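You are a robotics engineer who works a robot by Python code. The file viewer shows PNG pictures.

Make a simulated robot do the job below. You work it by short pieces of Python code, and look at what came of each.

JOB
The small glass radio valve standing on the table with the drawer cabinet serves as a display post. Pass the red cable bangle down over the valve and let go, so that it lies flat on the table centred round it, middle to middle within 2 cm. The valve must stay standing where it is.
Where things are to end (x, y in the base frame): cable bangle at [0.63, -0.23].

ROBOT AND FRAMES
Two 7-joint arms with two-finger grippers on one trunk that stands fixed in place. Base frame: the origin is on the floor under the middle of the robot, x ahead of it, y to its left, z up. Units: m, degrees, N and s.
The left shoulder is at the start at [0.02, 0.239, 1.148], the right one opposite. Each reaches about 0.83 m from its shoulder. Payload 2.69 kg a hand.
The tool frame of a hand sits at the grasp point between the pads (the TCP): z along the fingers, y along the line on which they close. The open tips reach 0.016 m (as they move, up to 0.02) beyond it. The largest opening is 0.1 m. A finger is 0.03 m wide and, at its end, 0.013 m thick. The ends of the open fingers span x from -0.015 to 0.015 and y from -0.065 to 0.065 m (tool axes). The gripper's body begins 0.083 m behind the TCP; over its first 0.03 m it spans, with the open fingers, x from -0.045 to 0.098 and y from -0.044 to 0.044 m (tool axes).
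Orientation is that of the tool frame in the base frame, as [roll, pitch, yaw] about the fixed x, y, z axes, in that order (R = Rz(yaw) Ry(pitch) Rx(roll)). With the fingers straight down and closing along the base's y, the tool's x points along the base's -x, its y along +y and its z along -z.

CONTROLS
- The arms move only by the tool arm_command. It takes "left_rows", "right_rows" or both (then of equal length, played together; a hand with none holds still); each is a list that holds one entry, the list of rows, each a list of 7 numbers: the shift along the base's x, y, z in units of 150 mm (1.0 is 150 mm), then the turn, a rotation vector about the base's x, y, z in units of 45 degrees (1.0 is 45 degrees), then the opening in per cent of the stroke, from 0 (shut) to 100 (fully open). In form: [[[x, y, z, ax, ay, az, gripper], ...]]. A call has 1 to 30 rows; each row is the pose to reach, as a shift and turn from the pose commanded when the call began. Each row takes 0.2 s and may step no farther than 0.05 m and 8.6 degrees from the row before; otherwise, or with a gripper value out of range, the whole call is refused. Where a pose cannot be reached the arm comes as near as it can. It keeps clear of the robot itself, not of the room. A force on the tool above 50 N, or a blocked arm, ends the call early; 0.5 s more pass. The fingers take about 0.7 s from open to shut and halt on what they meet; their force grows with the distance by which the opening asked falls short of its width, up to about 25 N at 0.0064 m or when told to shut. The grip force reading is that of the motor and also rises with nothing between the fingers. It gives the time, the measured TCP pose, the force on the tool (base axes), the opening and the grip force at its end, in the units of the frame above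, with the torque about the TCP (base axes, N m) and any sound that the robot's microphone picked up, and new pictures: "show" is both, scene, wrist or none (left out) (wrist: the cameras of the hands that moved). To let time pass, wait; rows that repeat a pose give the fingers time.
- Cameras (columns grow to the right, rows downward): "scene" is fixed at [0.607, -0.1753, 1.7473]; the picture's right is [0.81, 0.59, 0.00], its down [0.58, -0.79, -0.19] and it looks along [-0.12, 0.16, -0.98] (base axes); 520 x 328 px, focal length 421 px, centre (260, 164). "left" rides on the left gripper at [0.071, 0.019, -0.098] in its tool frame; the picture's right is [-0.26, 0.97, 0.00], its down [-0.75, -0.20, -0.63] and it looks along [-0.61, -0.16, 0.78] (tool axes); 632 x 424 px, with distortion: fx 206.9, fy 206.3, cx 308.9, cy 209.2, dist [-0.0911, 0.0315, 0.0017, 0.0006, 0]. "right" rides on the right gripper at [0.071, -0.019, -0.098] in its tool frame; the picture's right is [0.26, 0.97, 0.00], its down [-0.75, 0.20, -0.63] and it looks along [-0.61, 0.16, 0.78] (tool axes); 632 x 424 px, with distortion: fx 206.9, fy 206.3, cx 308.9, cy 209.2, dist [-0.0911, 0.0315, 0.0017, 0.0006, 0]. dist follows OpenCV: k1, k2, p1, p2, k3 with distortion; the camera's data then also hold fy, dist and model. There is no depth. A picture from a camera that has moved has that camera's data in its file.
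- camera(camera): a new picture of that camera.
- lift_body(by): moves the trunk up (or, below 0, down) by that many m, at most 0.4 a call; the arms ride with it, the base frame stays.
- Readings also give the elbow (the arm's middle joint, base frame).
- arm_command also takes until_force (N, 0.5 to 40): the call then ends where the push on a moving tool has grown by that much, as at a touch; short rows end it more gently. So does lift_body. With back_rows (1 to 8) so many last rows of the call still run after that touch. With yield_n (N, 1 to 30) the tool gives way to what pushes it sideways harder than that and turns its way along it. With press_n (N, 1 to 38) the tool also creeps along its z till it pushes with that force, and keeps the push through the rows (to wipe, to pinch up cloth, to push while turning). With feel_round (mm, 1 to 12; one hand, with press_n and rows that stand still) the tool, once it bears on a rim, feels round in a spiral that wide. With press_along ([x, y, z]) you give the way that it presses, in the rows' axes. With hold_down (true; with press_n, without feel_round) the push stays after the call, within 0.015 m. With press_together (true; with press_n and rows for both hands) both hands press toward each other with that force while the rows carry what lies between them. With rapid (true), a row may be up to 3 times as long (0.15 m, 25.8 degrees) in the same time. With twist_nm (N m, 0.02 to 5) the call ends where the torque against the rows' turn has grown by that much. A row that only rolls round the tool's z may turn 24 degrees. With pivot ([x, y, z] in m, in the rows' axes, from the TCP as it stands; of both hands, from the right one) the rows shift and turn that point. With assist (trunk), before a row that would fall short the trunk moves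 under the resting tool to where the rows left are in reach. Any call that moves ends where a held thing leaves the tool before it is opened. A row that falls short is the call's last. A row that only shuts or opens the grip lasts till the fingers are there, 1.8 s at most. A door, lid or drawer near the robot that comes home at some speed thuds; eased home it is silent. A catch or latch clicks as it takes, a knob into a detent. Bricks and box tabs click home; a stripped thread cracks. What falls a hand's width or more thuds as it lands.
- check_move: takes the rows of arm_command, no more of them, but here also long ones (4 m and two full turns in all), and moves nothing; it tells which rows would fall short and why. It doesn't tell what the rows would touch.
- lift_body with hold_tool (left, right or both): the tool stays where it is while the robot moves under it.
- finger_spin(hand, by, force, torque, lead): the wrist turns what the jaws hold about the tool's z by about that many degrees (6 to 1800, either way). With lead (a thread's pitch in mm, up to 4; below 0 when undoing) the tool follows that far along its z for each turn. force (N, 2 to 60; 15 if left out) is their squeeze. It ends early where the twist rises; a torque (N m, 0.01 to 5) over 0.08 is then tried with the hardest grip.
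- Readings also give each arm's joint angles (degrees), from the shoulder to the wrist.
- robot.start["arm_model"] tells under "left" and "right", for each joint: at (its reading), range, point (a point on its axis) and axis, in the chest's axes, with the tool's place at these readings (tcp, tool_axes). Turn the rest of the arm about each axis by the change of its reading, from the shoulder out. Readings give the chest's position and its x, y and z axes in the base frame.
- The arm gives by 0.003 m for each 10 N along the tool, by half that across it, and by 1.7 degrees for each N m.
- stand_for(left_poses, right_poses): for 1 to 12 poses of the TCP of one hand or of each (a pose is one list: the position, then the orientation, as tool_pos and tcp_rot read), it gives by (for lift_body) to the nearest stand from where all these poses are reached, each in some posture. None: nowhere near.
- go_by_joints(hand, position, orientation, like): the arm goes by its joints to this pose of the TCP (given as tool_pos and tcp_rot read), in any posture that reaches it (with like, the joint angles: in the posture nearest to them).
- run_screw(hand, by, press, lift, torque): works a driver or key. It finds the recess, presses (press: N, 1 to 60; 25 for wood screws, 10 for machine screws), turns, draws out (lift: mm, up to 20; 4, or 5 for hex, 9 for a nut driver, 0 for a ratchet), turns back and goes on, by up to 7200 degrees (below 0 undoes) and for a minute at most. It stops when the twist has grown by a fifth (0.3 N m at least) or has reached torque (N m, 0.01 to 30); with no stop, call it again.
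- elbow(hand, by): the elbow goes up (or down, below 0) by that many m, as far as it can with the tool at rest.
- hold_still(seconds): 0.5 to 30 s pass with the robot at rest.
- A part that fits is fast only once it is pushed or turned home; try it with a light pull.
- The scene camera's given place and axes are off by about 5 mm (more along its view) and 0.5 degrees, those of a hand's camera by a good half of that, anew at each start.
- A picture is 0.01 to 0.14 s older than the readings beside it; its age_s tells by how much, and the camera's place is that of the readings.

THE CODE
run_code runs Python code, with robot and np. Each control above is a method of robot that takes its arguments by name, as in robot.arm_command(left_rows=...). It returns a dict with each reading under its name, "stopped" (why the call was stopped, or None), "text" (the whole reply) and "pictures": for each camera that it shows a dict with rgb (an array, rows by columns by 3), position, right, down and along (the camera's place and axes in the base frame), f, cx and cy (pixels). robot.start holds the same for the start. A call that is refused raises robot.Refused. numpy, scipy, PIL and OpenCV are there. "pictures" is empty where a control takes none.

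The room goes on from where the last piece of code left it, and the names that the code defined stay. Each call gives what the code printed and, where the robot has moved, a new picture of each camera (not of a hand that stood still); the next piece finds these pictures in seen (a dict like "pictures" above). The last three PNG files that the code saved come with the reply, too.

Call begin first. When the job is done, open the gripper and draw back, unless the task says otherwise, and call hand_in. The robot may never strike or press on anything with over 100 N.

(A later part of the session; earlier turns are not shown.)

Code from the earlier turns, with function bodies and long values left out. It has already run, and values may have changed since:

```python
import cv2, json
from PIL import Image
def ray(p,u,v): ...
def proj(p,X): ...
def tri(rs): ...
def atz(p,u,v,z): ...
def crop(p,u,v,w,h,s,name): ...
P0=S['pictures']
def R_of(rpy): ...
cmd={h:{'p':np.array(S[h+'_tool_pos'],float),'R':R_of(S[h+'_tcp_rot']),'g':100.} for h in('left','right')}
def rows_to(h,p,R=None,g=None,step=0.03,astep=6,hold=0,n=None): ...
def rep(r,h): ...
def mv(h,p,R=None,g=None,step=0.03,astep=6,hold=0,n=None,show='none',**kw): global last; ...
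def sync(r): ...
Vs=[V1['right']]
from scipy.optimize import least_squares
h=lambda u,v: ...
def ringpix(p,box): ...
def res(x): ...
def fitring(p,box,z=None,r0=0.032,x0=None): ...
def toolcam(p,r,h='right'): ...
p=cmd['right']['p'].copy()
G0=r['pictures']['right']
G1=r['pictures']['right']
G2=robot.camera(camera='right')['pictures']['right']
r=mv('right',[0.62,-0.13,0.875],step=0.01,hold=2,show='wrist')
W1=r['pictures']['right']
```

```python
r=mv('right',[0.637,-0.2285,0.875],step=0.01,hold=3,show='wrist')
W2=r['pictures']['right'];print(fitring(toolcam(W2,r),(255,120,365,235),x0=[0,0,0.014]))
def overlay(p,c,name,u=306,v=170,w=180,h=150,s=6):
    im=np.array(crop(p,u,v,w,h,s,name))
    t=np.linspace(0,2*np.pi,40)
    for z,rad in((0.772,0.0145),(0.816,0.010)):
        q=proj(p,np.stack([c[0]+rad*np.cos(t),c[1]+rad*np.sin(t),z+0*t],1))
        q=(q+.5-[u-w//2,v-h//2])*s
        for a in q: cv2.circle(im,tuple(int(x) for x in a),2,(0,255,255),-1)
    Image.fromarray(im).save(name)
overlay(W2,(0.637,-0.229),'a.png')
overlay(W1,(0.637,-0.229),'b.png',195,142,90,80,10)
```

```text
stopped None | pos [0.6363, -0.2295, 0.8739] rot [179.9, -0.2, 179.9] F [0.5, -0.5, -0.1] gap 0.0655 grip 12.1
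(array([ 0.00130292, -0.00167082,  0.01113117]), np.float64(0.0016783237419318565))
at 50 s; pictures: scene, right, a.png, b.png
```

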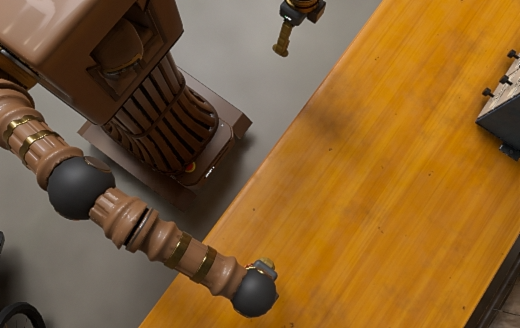

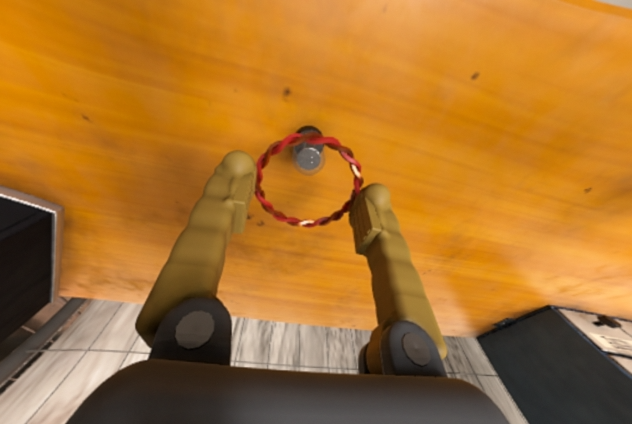

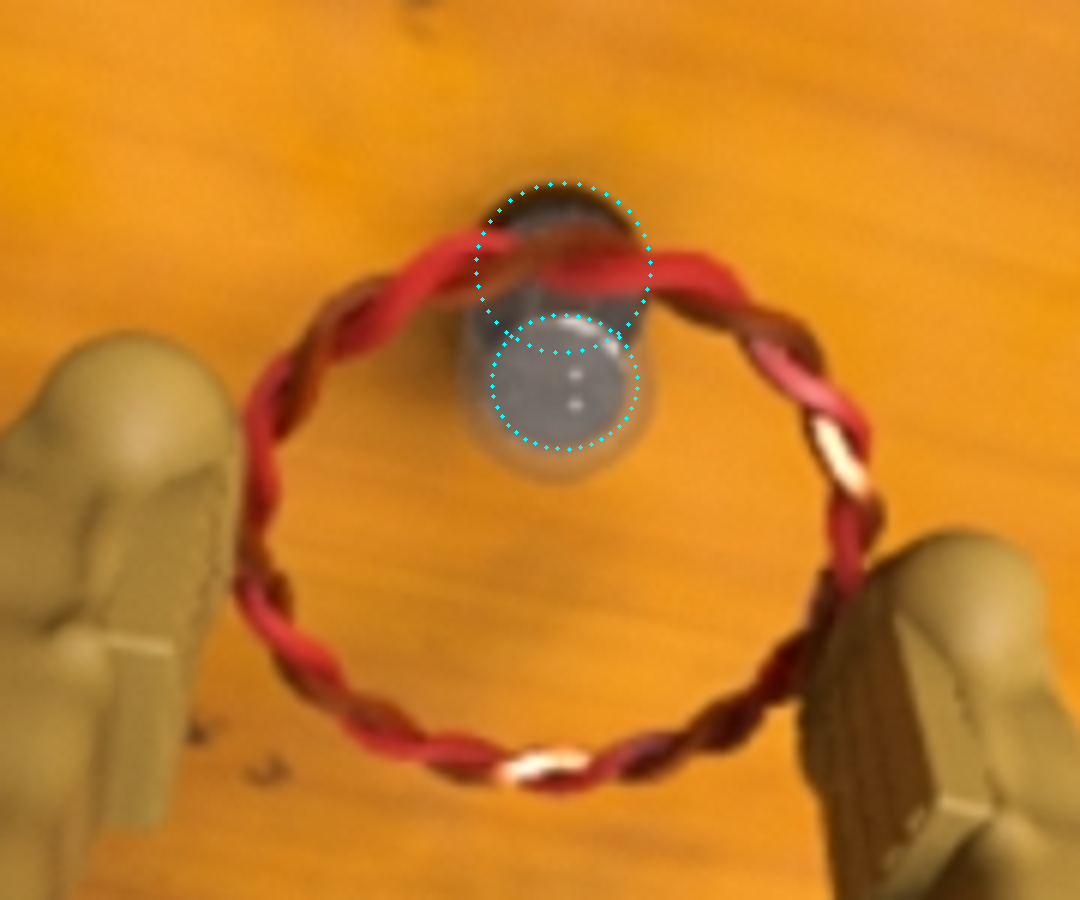

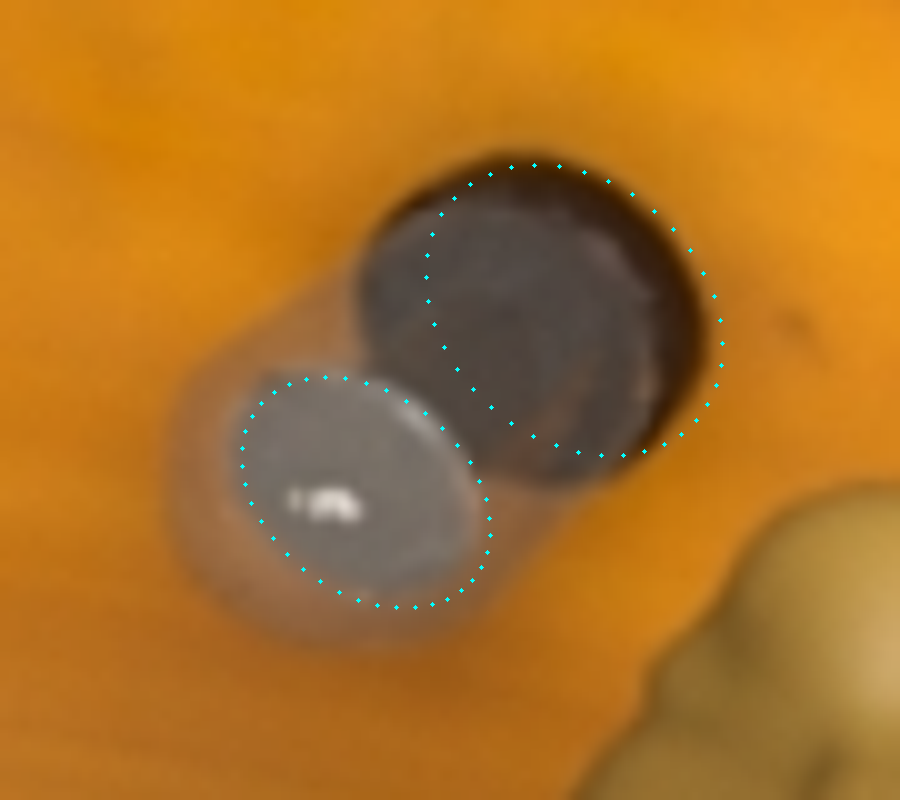

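```python
r=mv('right',[0.6375,-0.2285,0.825],step=0.004,hold=2,show='wrist',until_force=4)
W3=r['pictures']['right'];print(fitring(toolcam(W3,r),(255,120,365,235),x0=[0,0,0.014]))
overlay(W3,(0.6365,-0.230),'a.png',306,185)
```

```text
stopped None | pos [0.6375, -0.2294, 0.8244] rot [179.9, -0.2, 179.9] F [-0.9, 0.2, 0.4] gap 0.0655 grip 12.0
(array([ 0.00049925, -0.00043301,  0.01409817]), np.float64(0.0017362207732369828))
at 53 s; pictures: scene, right, a.png
```

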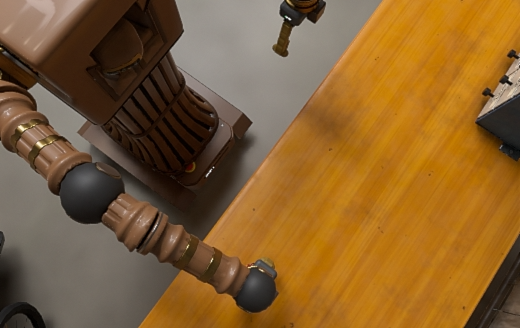

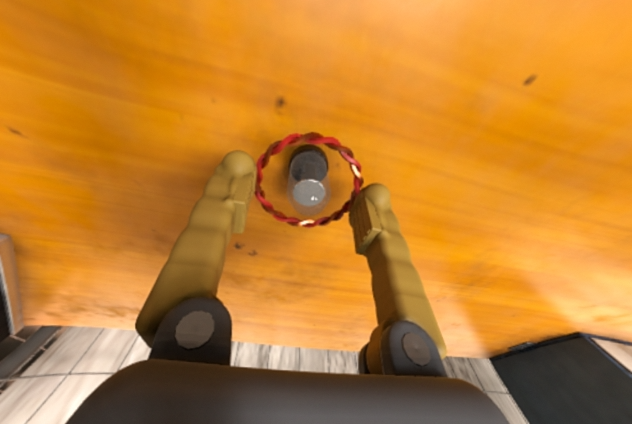

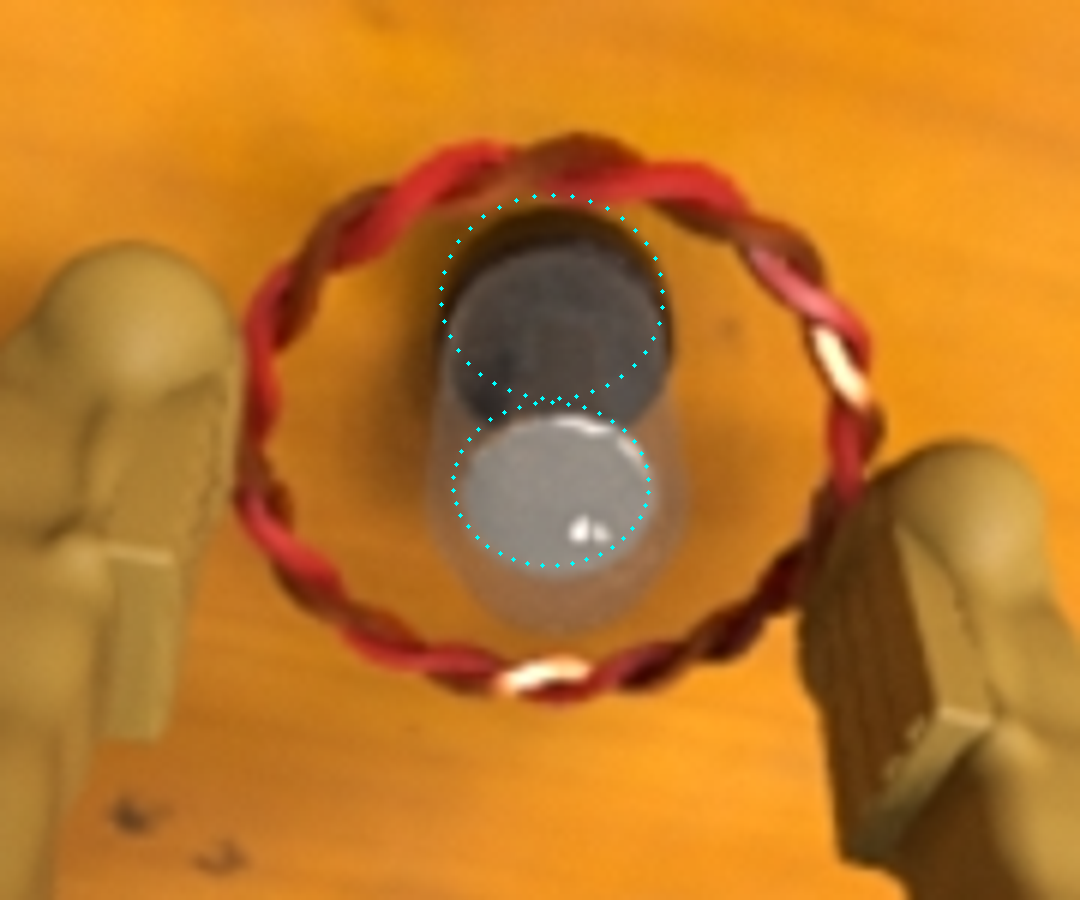

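```python
r=mv('right',[0.6368,-0.2285,0.798],step=0.004,hold=1,until_force=4)
if not r['stopped']:
    r=mv('right',[0.6368,-0.2285,0.784],step=0.0012,until_force=2.5,show='wrist')
W4=robot.camera(camera='right')['pictures']['right']
overlay(W4,(0.6365,-0.230),'a.png',306,195)
```

```text
stopped None | pos [0.637, -0.2281, 0.7968] rot [179.9, -0.3, 179.7] F [0.4, -0.3, 0.5] gap 0.0655 grip 11.9
t: 57.5
left_tool_pos: [0.3969, 0.2497, 0.9283]
left_tcp_rot: [179.9, -0.1, 180.0]
left_contact_force: [0.1, 0.0, 0.9]
left_wrist_torque: [0.01, 0.02, 0.01]
left_finger_gap: 0.0998
left_grip_force: 0.1
left_joint angles: [161.1, 17.5, 10.5, 117.0, -26.9, -48.9, 22.7]
left_elbow: [0.15, 0.3327, 1.3114]
right_tool_pos: [0.6363, -0.2301, 0.7895]
right_tcp_rot: [-180.0, -0.2, 179.8]
right_contact_force: [1.4, -0.5, 1.2]
right_wrist_torque: [-0.06, 0.0, 0.04]
right_finger_gap: 0.0655
right_grip_force: 11.5
right_joint angles: [107.2, 3.8, 13.4, 41.7, -15.2, -65.9, 6.7]
right_elbow: [0.337, -0.2534, 1.0978]
right joints allow a turn about the tool's z of: [170.0, -180.0]
trunk travel left (down, up): [-0.256, 0.434]
chest position: [0.0179, -0.0003, 1.0301]
chest axes: [[0.9999, 0.0, -0.0172], [0.0, 1.0, 0.0], [0.0172, 0.0, 0.9999]]
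stopped in row 10 (right hand): the force on the tool changed by as much as was asked; the commanded pose now lies on the row's line, as far along as the tool got
stopped stopped in row 10 (right hand): the force on the tool changed by as much as was asked; the commanded pose now lies on the row's line, as far along as the tool got | pos [0.6363, -0.2301, 0.7895] rot [-180.0, -0.2, 179.8] F [1.4, -0.5, 1.2] gap 0.0655 grip 11.5
at 58 s; pictures: scene, right, a.png
```

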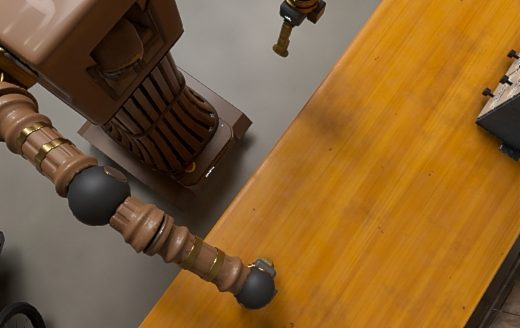

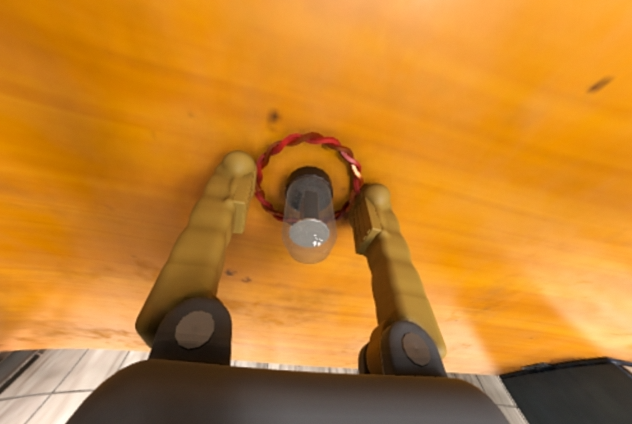

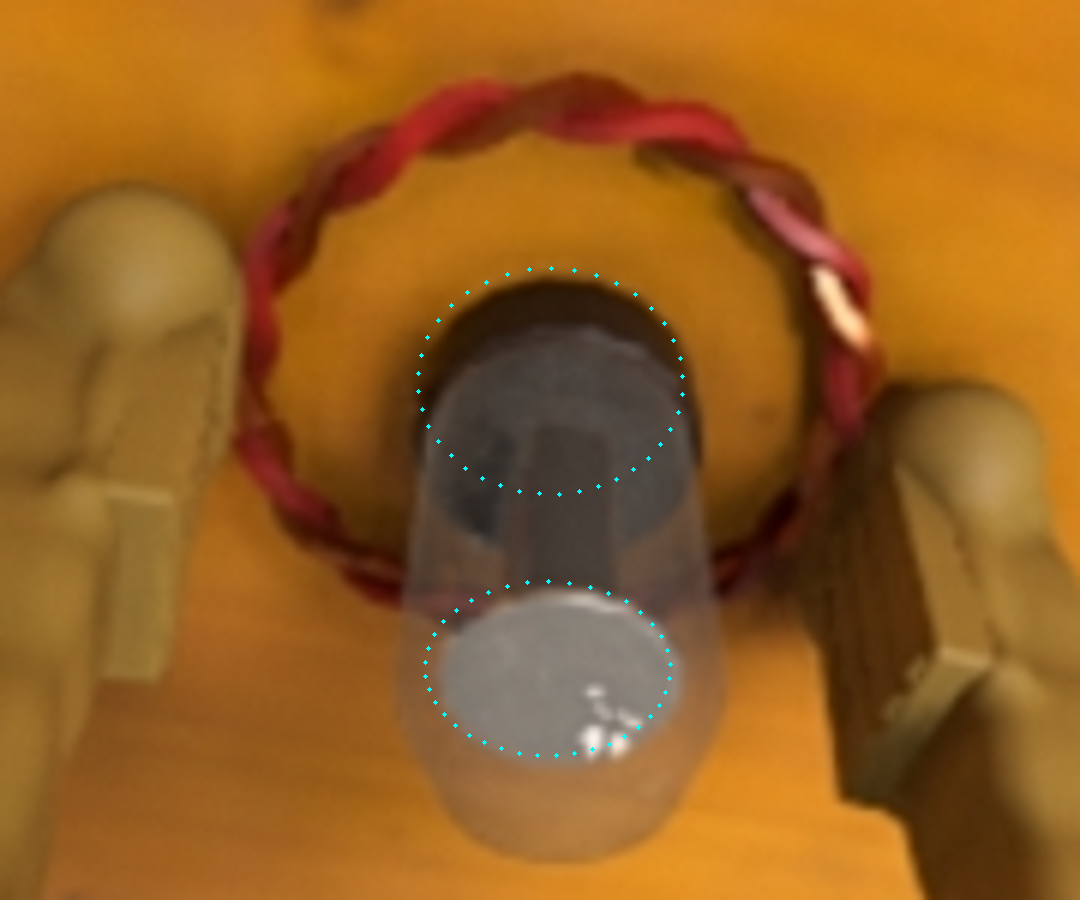

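```python
p=cmd['right']['p'].copy()
r=mv('right',p,g=72,hold=2)
r=mv('right',p,g=92,hold=3)
r=mv('right',p+[0,0,0.10],step=0.01,hold=1,show='wrist')
W5=r['pictures']['right'];overlay(W5,(0.6365,-0.230),'a.png',306,150,120,100,8)
```

```text
stopped None | pos [0.6358, -0.2298, 0.7898] rot [179.8, -0.3, 179.8] F [0.5, 0.1, -0.1] gap 0.0724 grip 0.1
stopped None | pos [0.636, -0.23, 0.7898] rot [-179.8, -0.2, 179.9] F [-0.7, 0.7, -0.2] gap 0.0923 grip 0.0
stopped None | pos [0.6371, -0.2292, 0.8905] rot [-179.8, -0.2, 179.9] F [0.3, 0.0, 0.4] gap 0.0923 grip 0.0
at 63 s; pictures: scene, right, a.png
```

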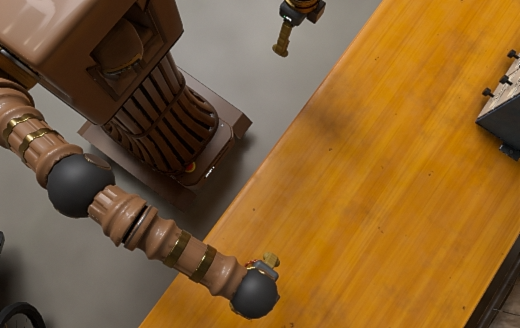

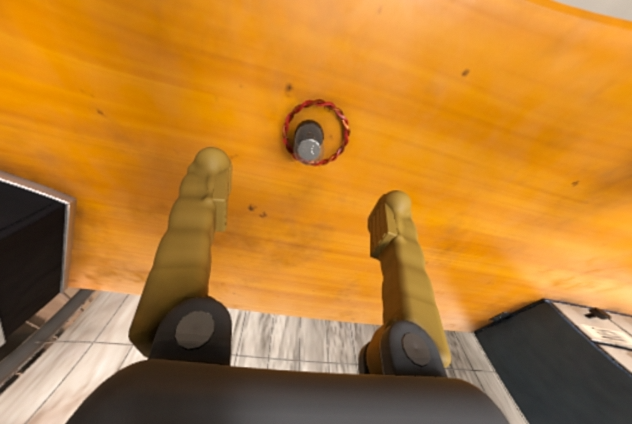

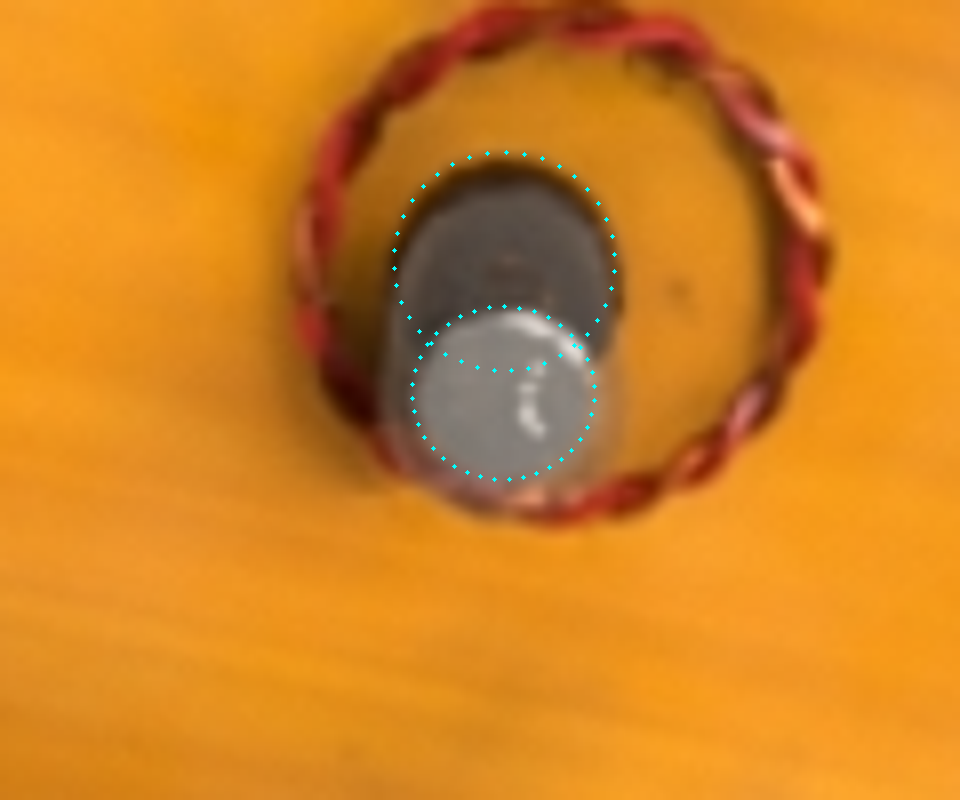

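```python
Ws=[W5]
for q in ([0.55,-0.23,0.90],[0.52,-0.30,0.93],[0.45,-0.34,1.0]):
    r=mv('right',q,g=100,step=0.025,hold=2,show='both');Ws.append(r['pictures']['right'])
RR=[]
for v in Ws[:3]:
    t=np.linspace(0,2*np.pi,40);q=proj(v,np.stack([0.636+0.04*np.cos(t),-0.223+0.04*np.sin(t),0.775+0*t],1))
    b=(*np.floor(q.min(0)).astype(int),*np.ceil(q.max(0)).astype(int));px=ringpix(v,b)
    s=v['rgb'][px[:,1],px[:,0]].astype(float);px=px[(s[:,0]>100)&(s[:,1]<0.42*s[:,0])]
    rs=[ray(v,*a) for a in px];RR.append((rs[0][0],np.array([d for o,d in rs])));print(len(px))
def res2(x):
    out=[];n=np.array([x[3],x[4],1.]);n/=np.linalg.norm(n)
    for o,D in RR:
        X=o+D*(((x[:3]-o)@n)/(D@n))[:,None];out.append(np.linalg.norm(X-x[:3],axis=1)-0.032)
    return np.concatenate(out)
f=least_squares(res2,[0.636,-0.223,0.775,0,0],loss='soft_l1',f_scale=0.002);print('ring',f.x,np.std(f.fun))
c=proj(Ws[2],[0.6365,-0.23,0.79])[0].astype(int);overlay(Ws[2],(0.6365,-0.230),'a.png',int(c[0]),int(c[1]),90,80,10)
sc=r['pictures']['scene'];crop(sc,256,279,60,60,12,'b.png');crop(P0['scene'],256,279,60,60,12,'c.png')
```

```text
stopped None | pos [0.55, -0.23, 0.8994] rot [179.8, 0.1, 179.8] F [0.1, 0.6, 0.5] gap 0.1 grip 0.2
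stopped None | pos [0.5201, -0.2986, 0.929] rot [179.8, 0.0, 179.9] F [-0.1, -0.9, 0.2] gap 0.1 grip 0.0
stopped None | pos [0.4512, -0.3388, 1.0015] rot [179.8, 0.0, 179.9] F [-0.4, 0.0, -0.2] gap 0.1 grip 0.0
452
229
96
ring [ 0.63605612 -0.22231836  0.77256572 -0.07646218  0.04872945] 0.0015640789968795821
at 67 s; pictures: scene, right, a.png, b.png, c.png
```

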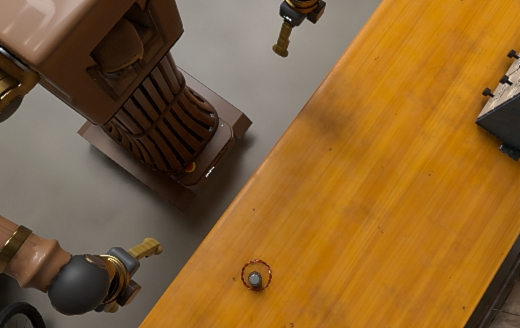

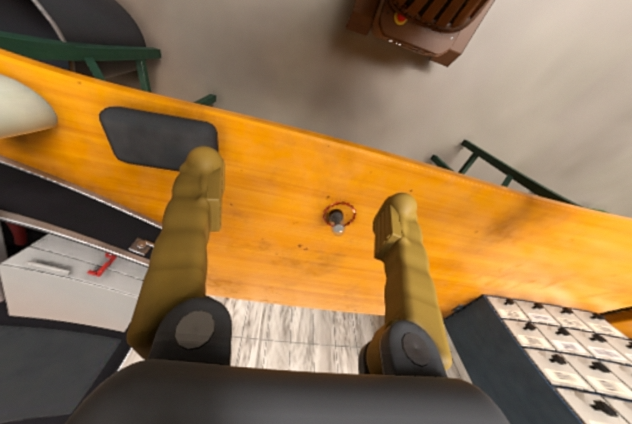

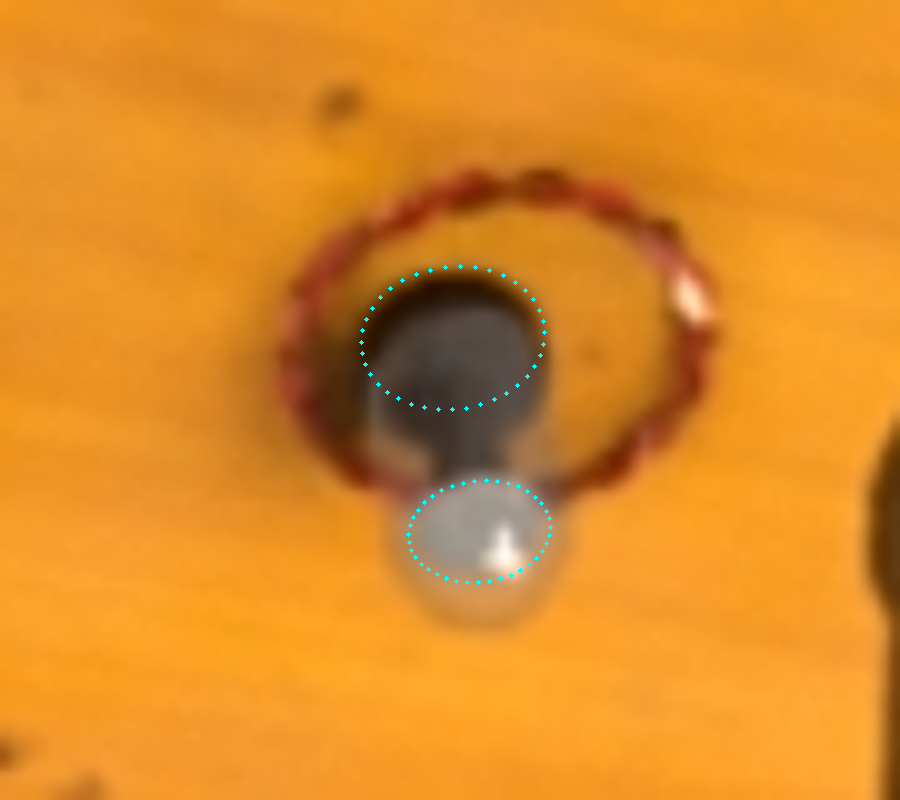

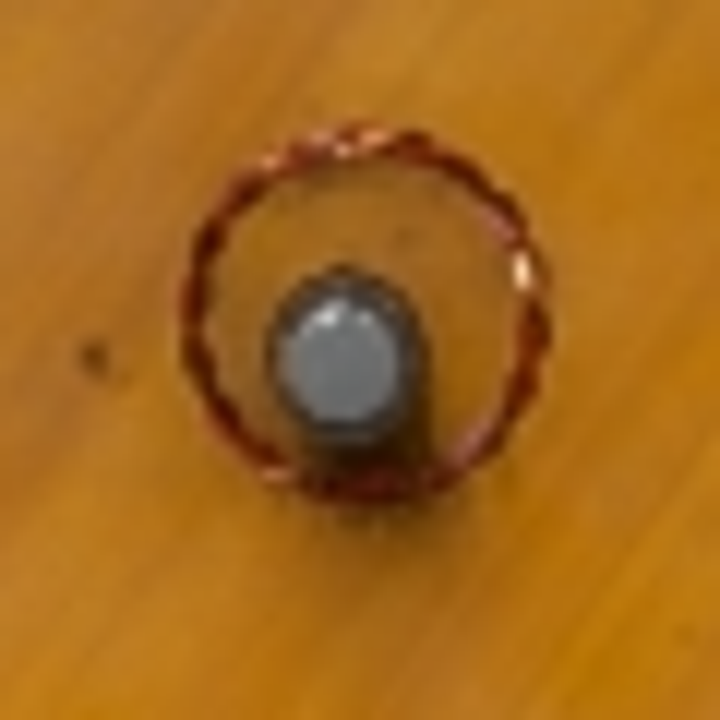

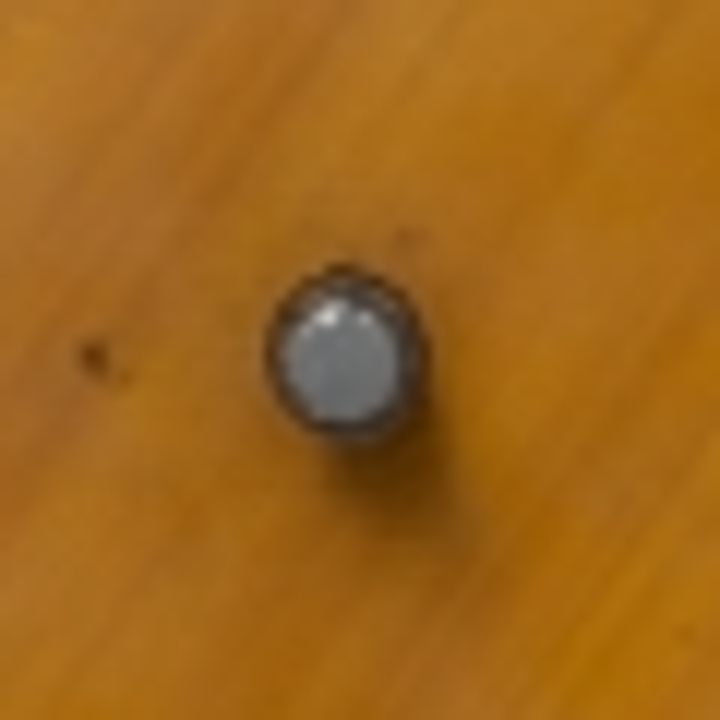

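Request:
hand_in()

```text
Handed in.
```

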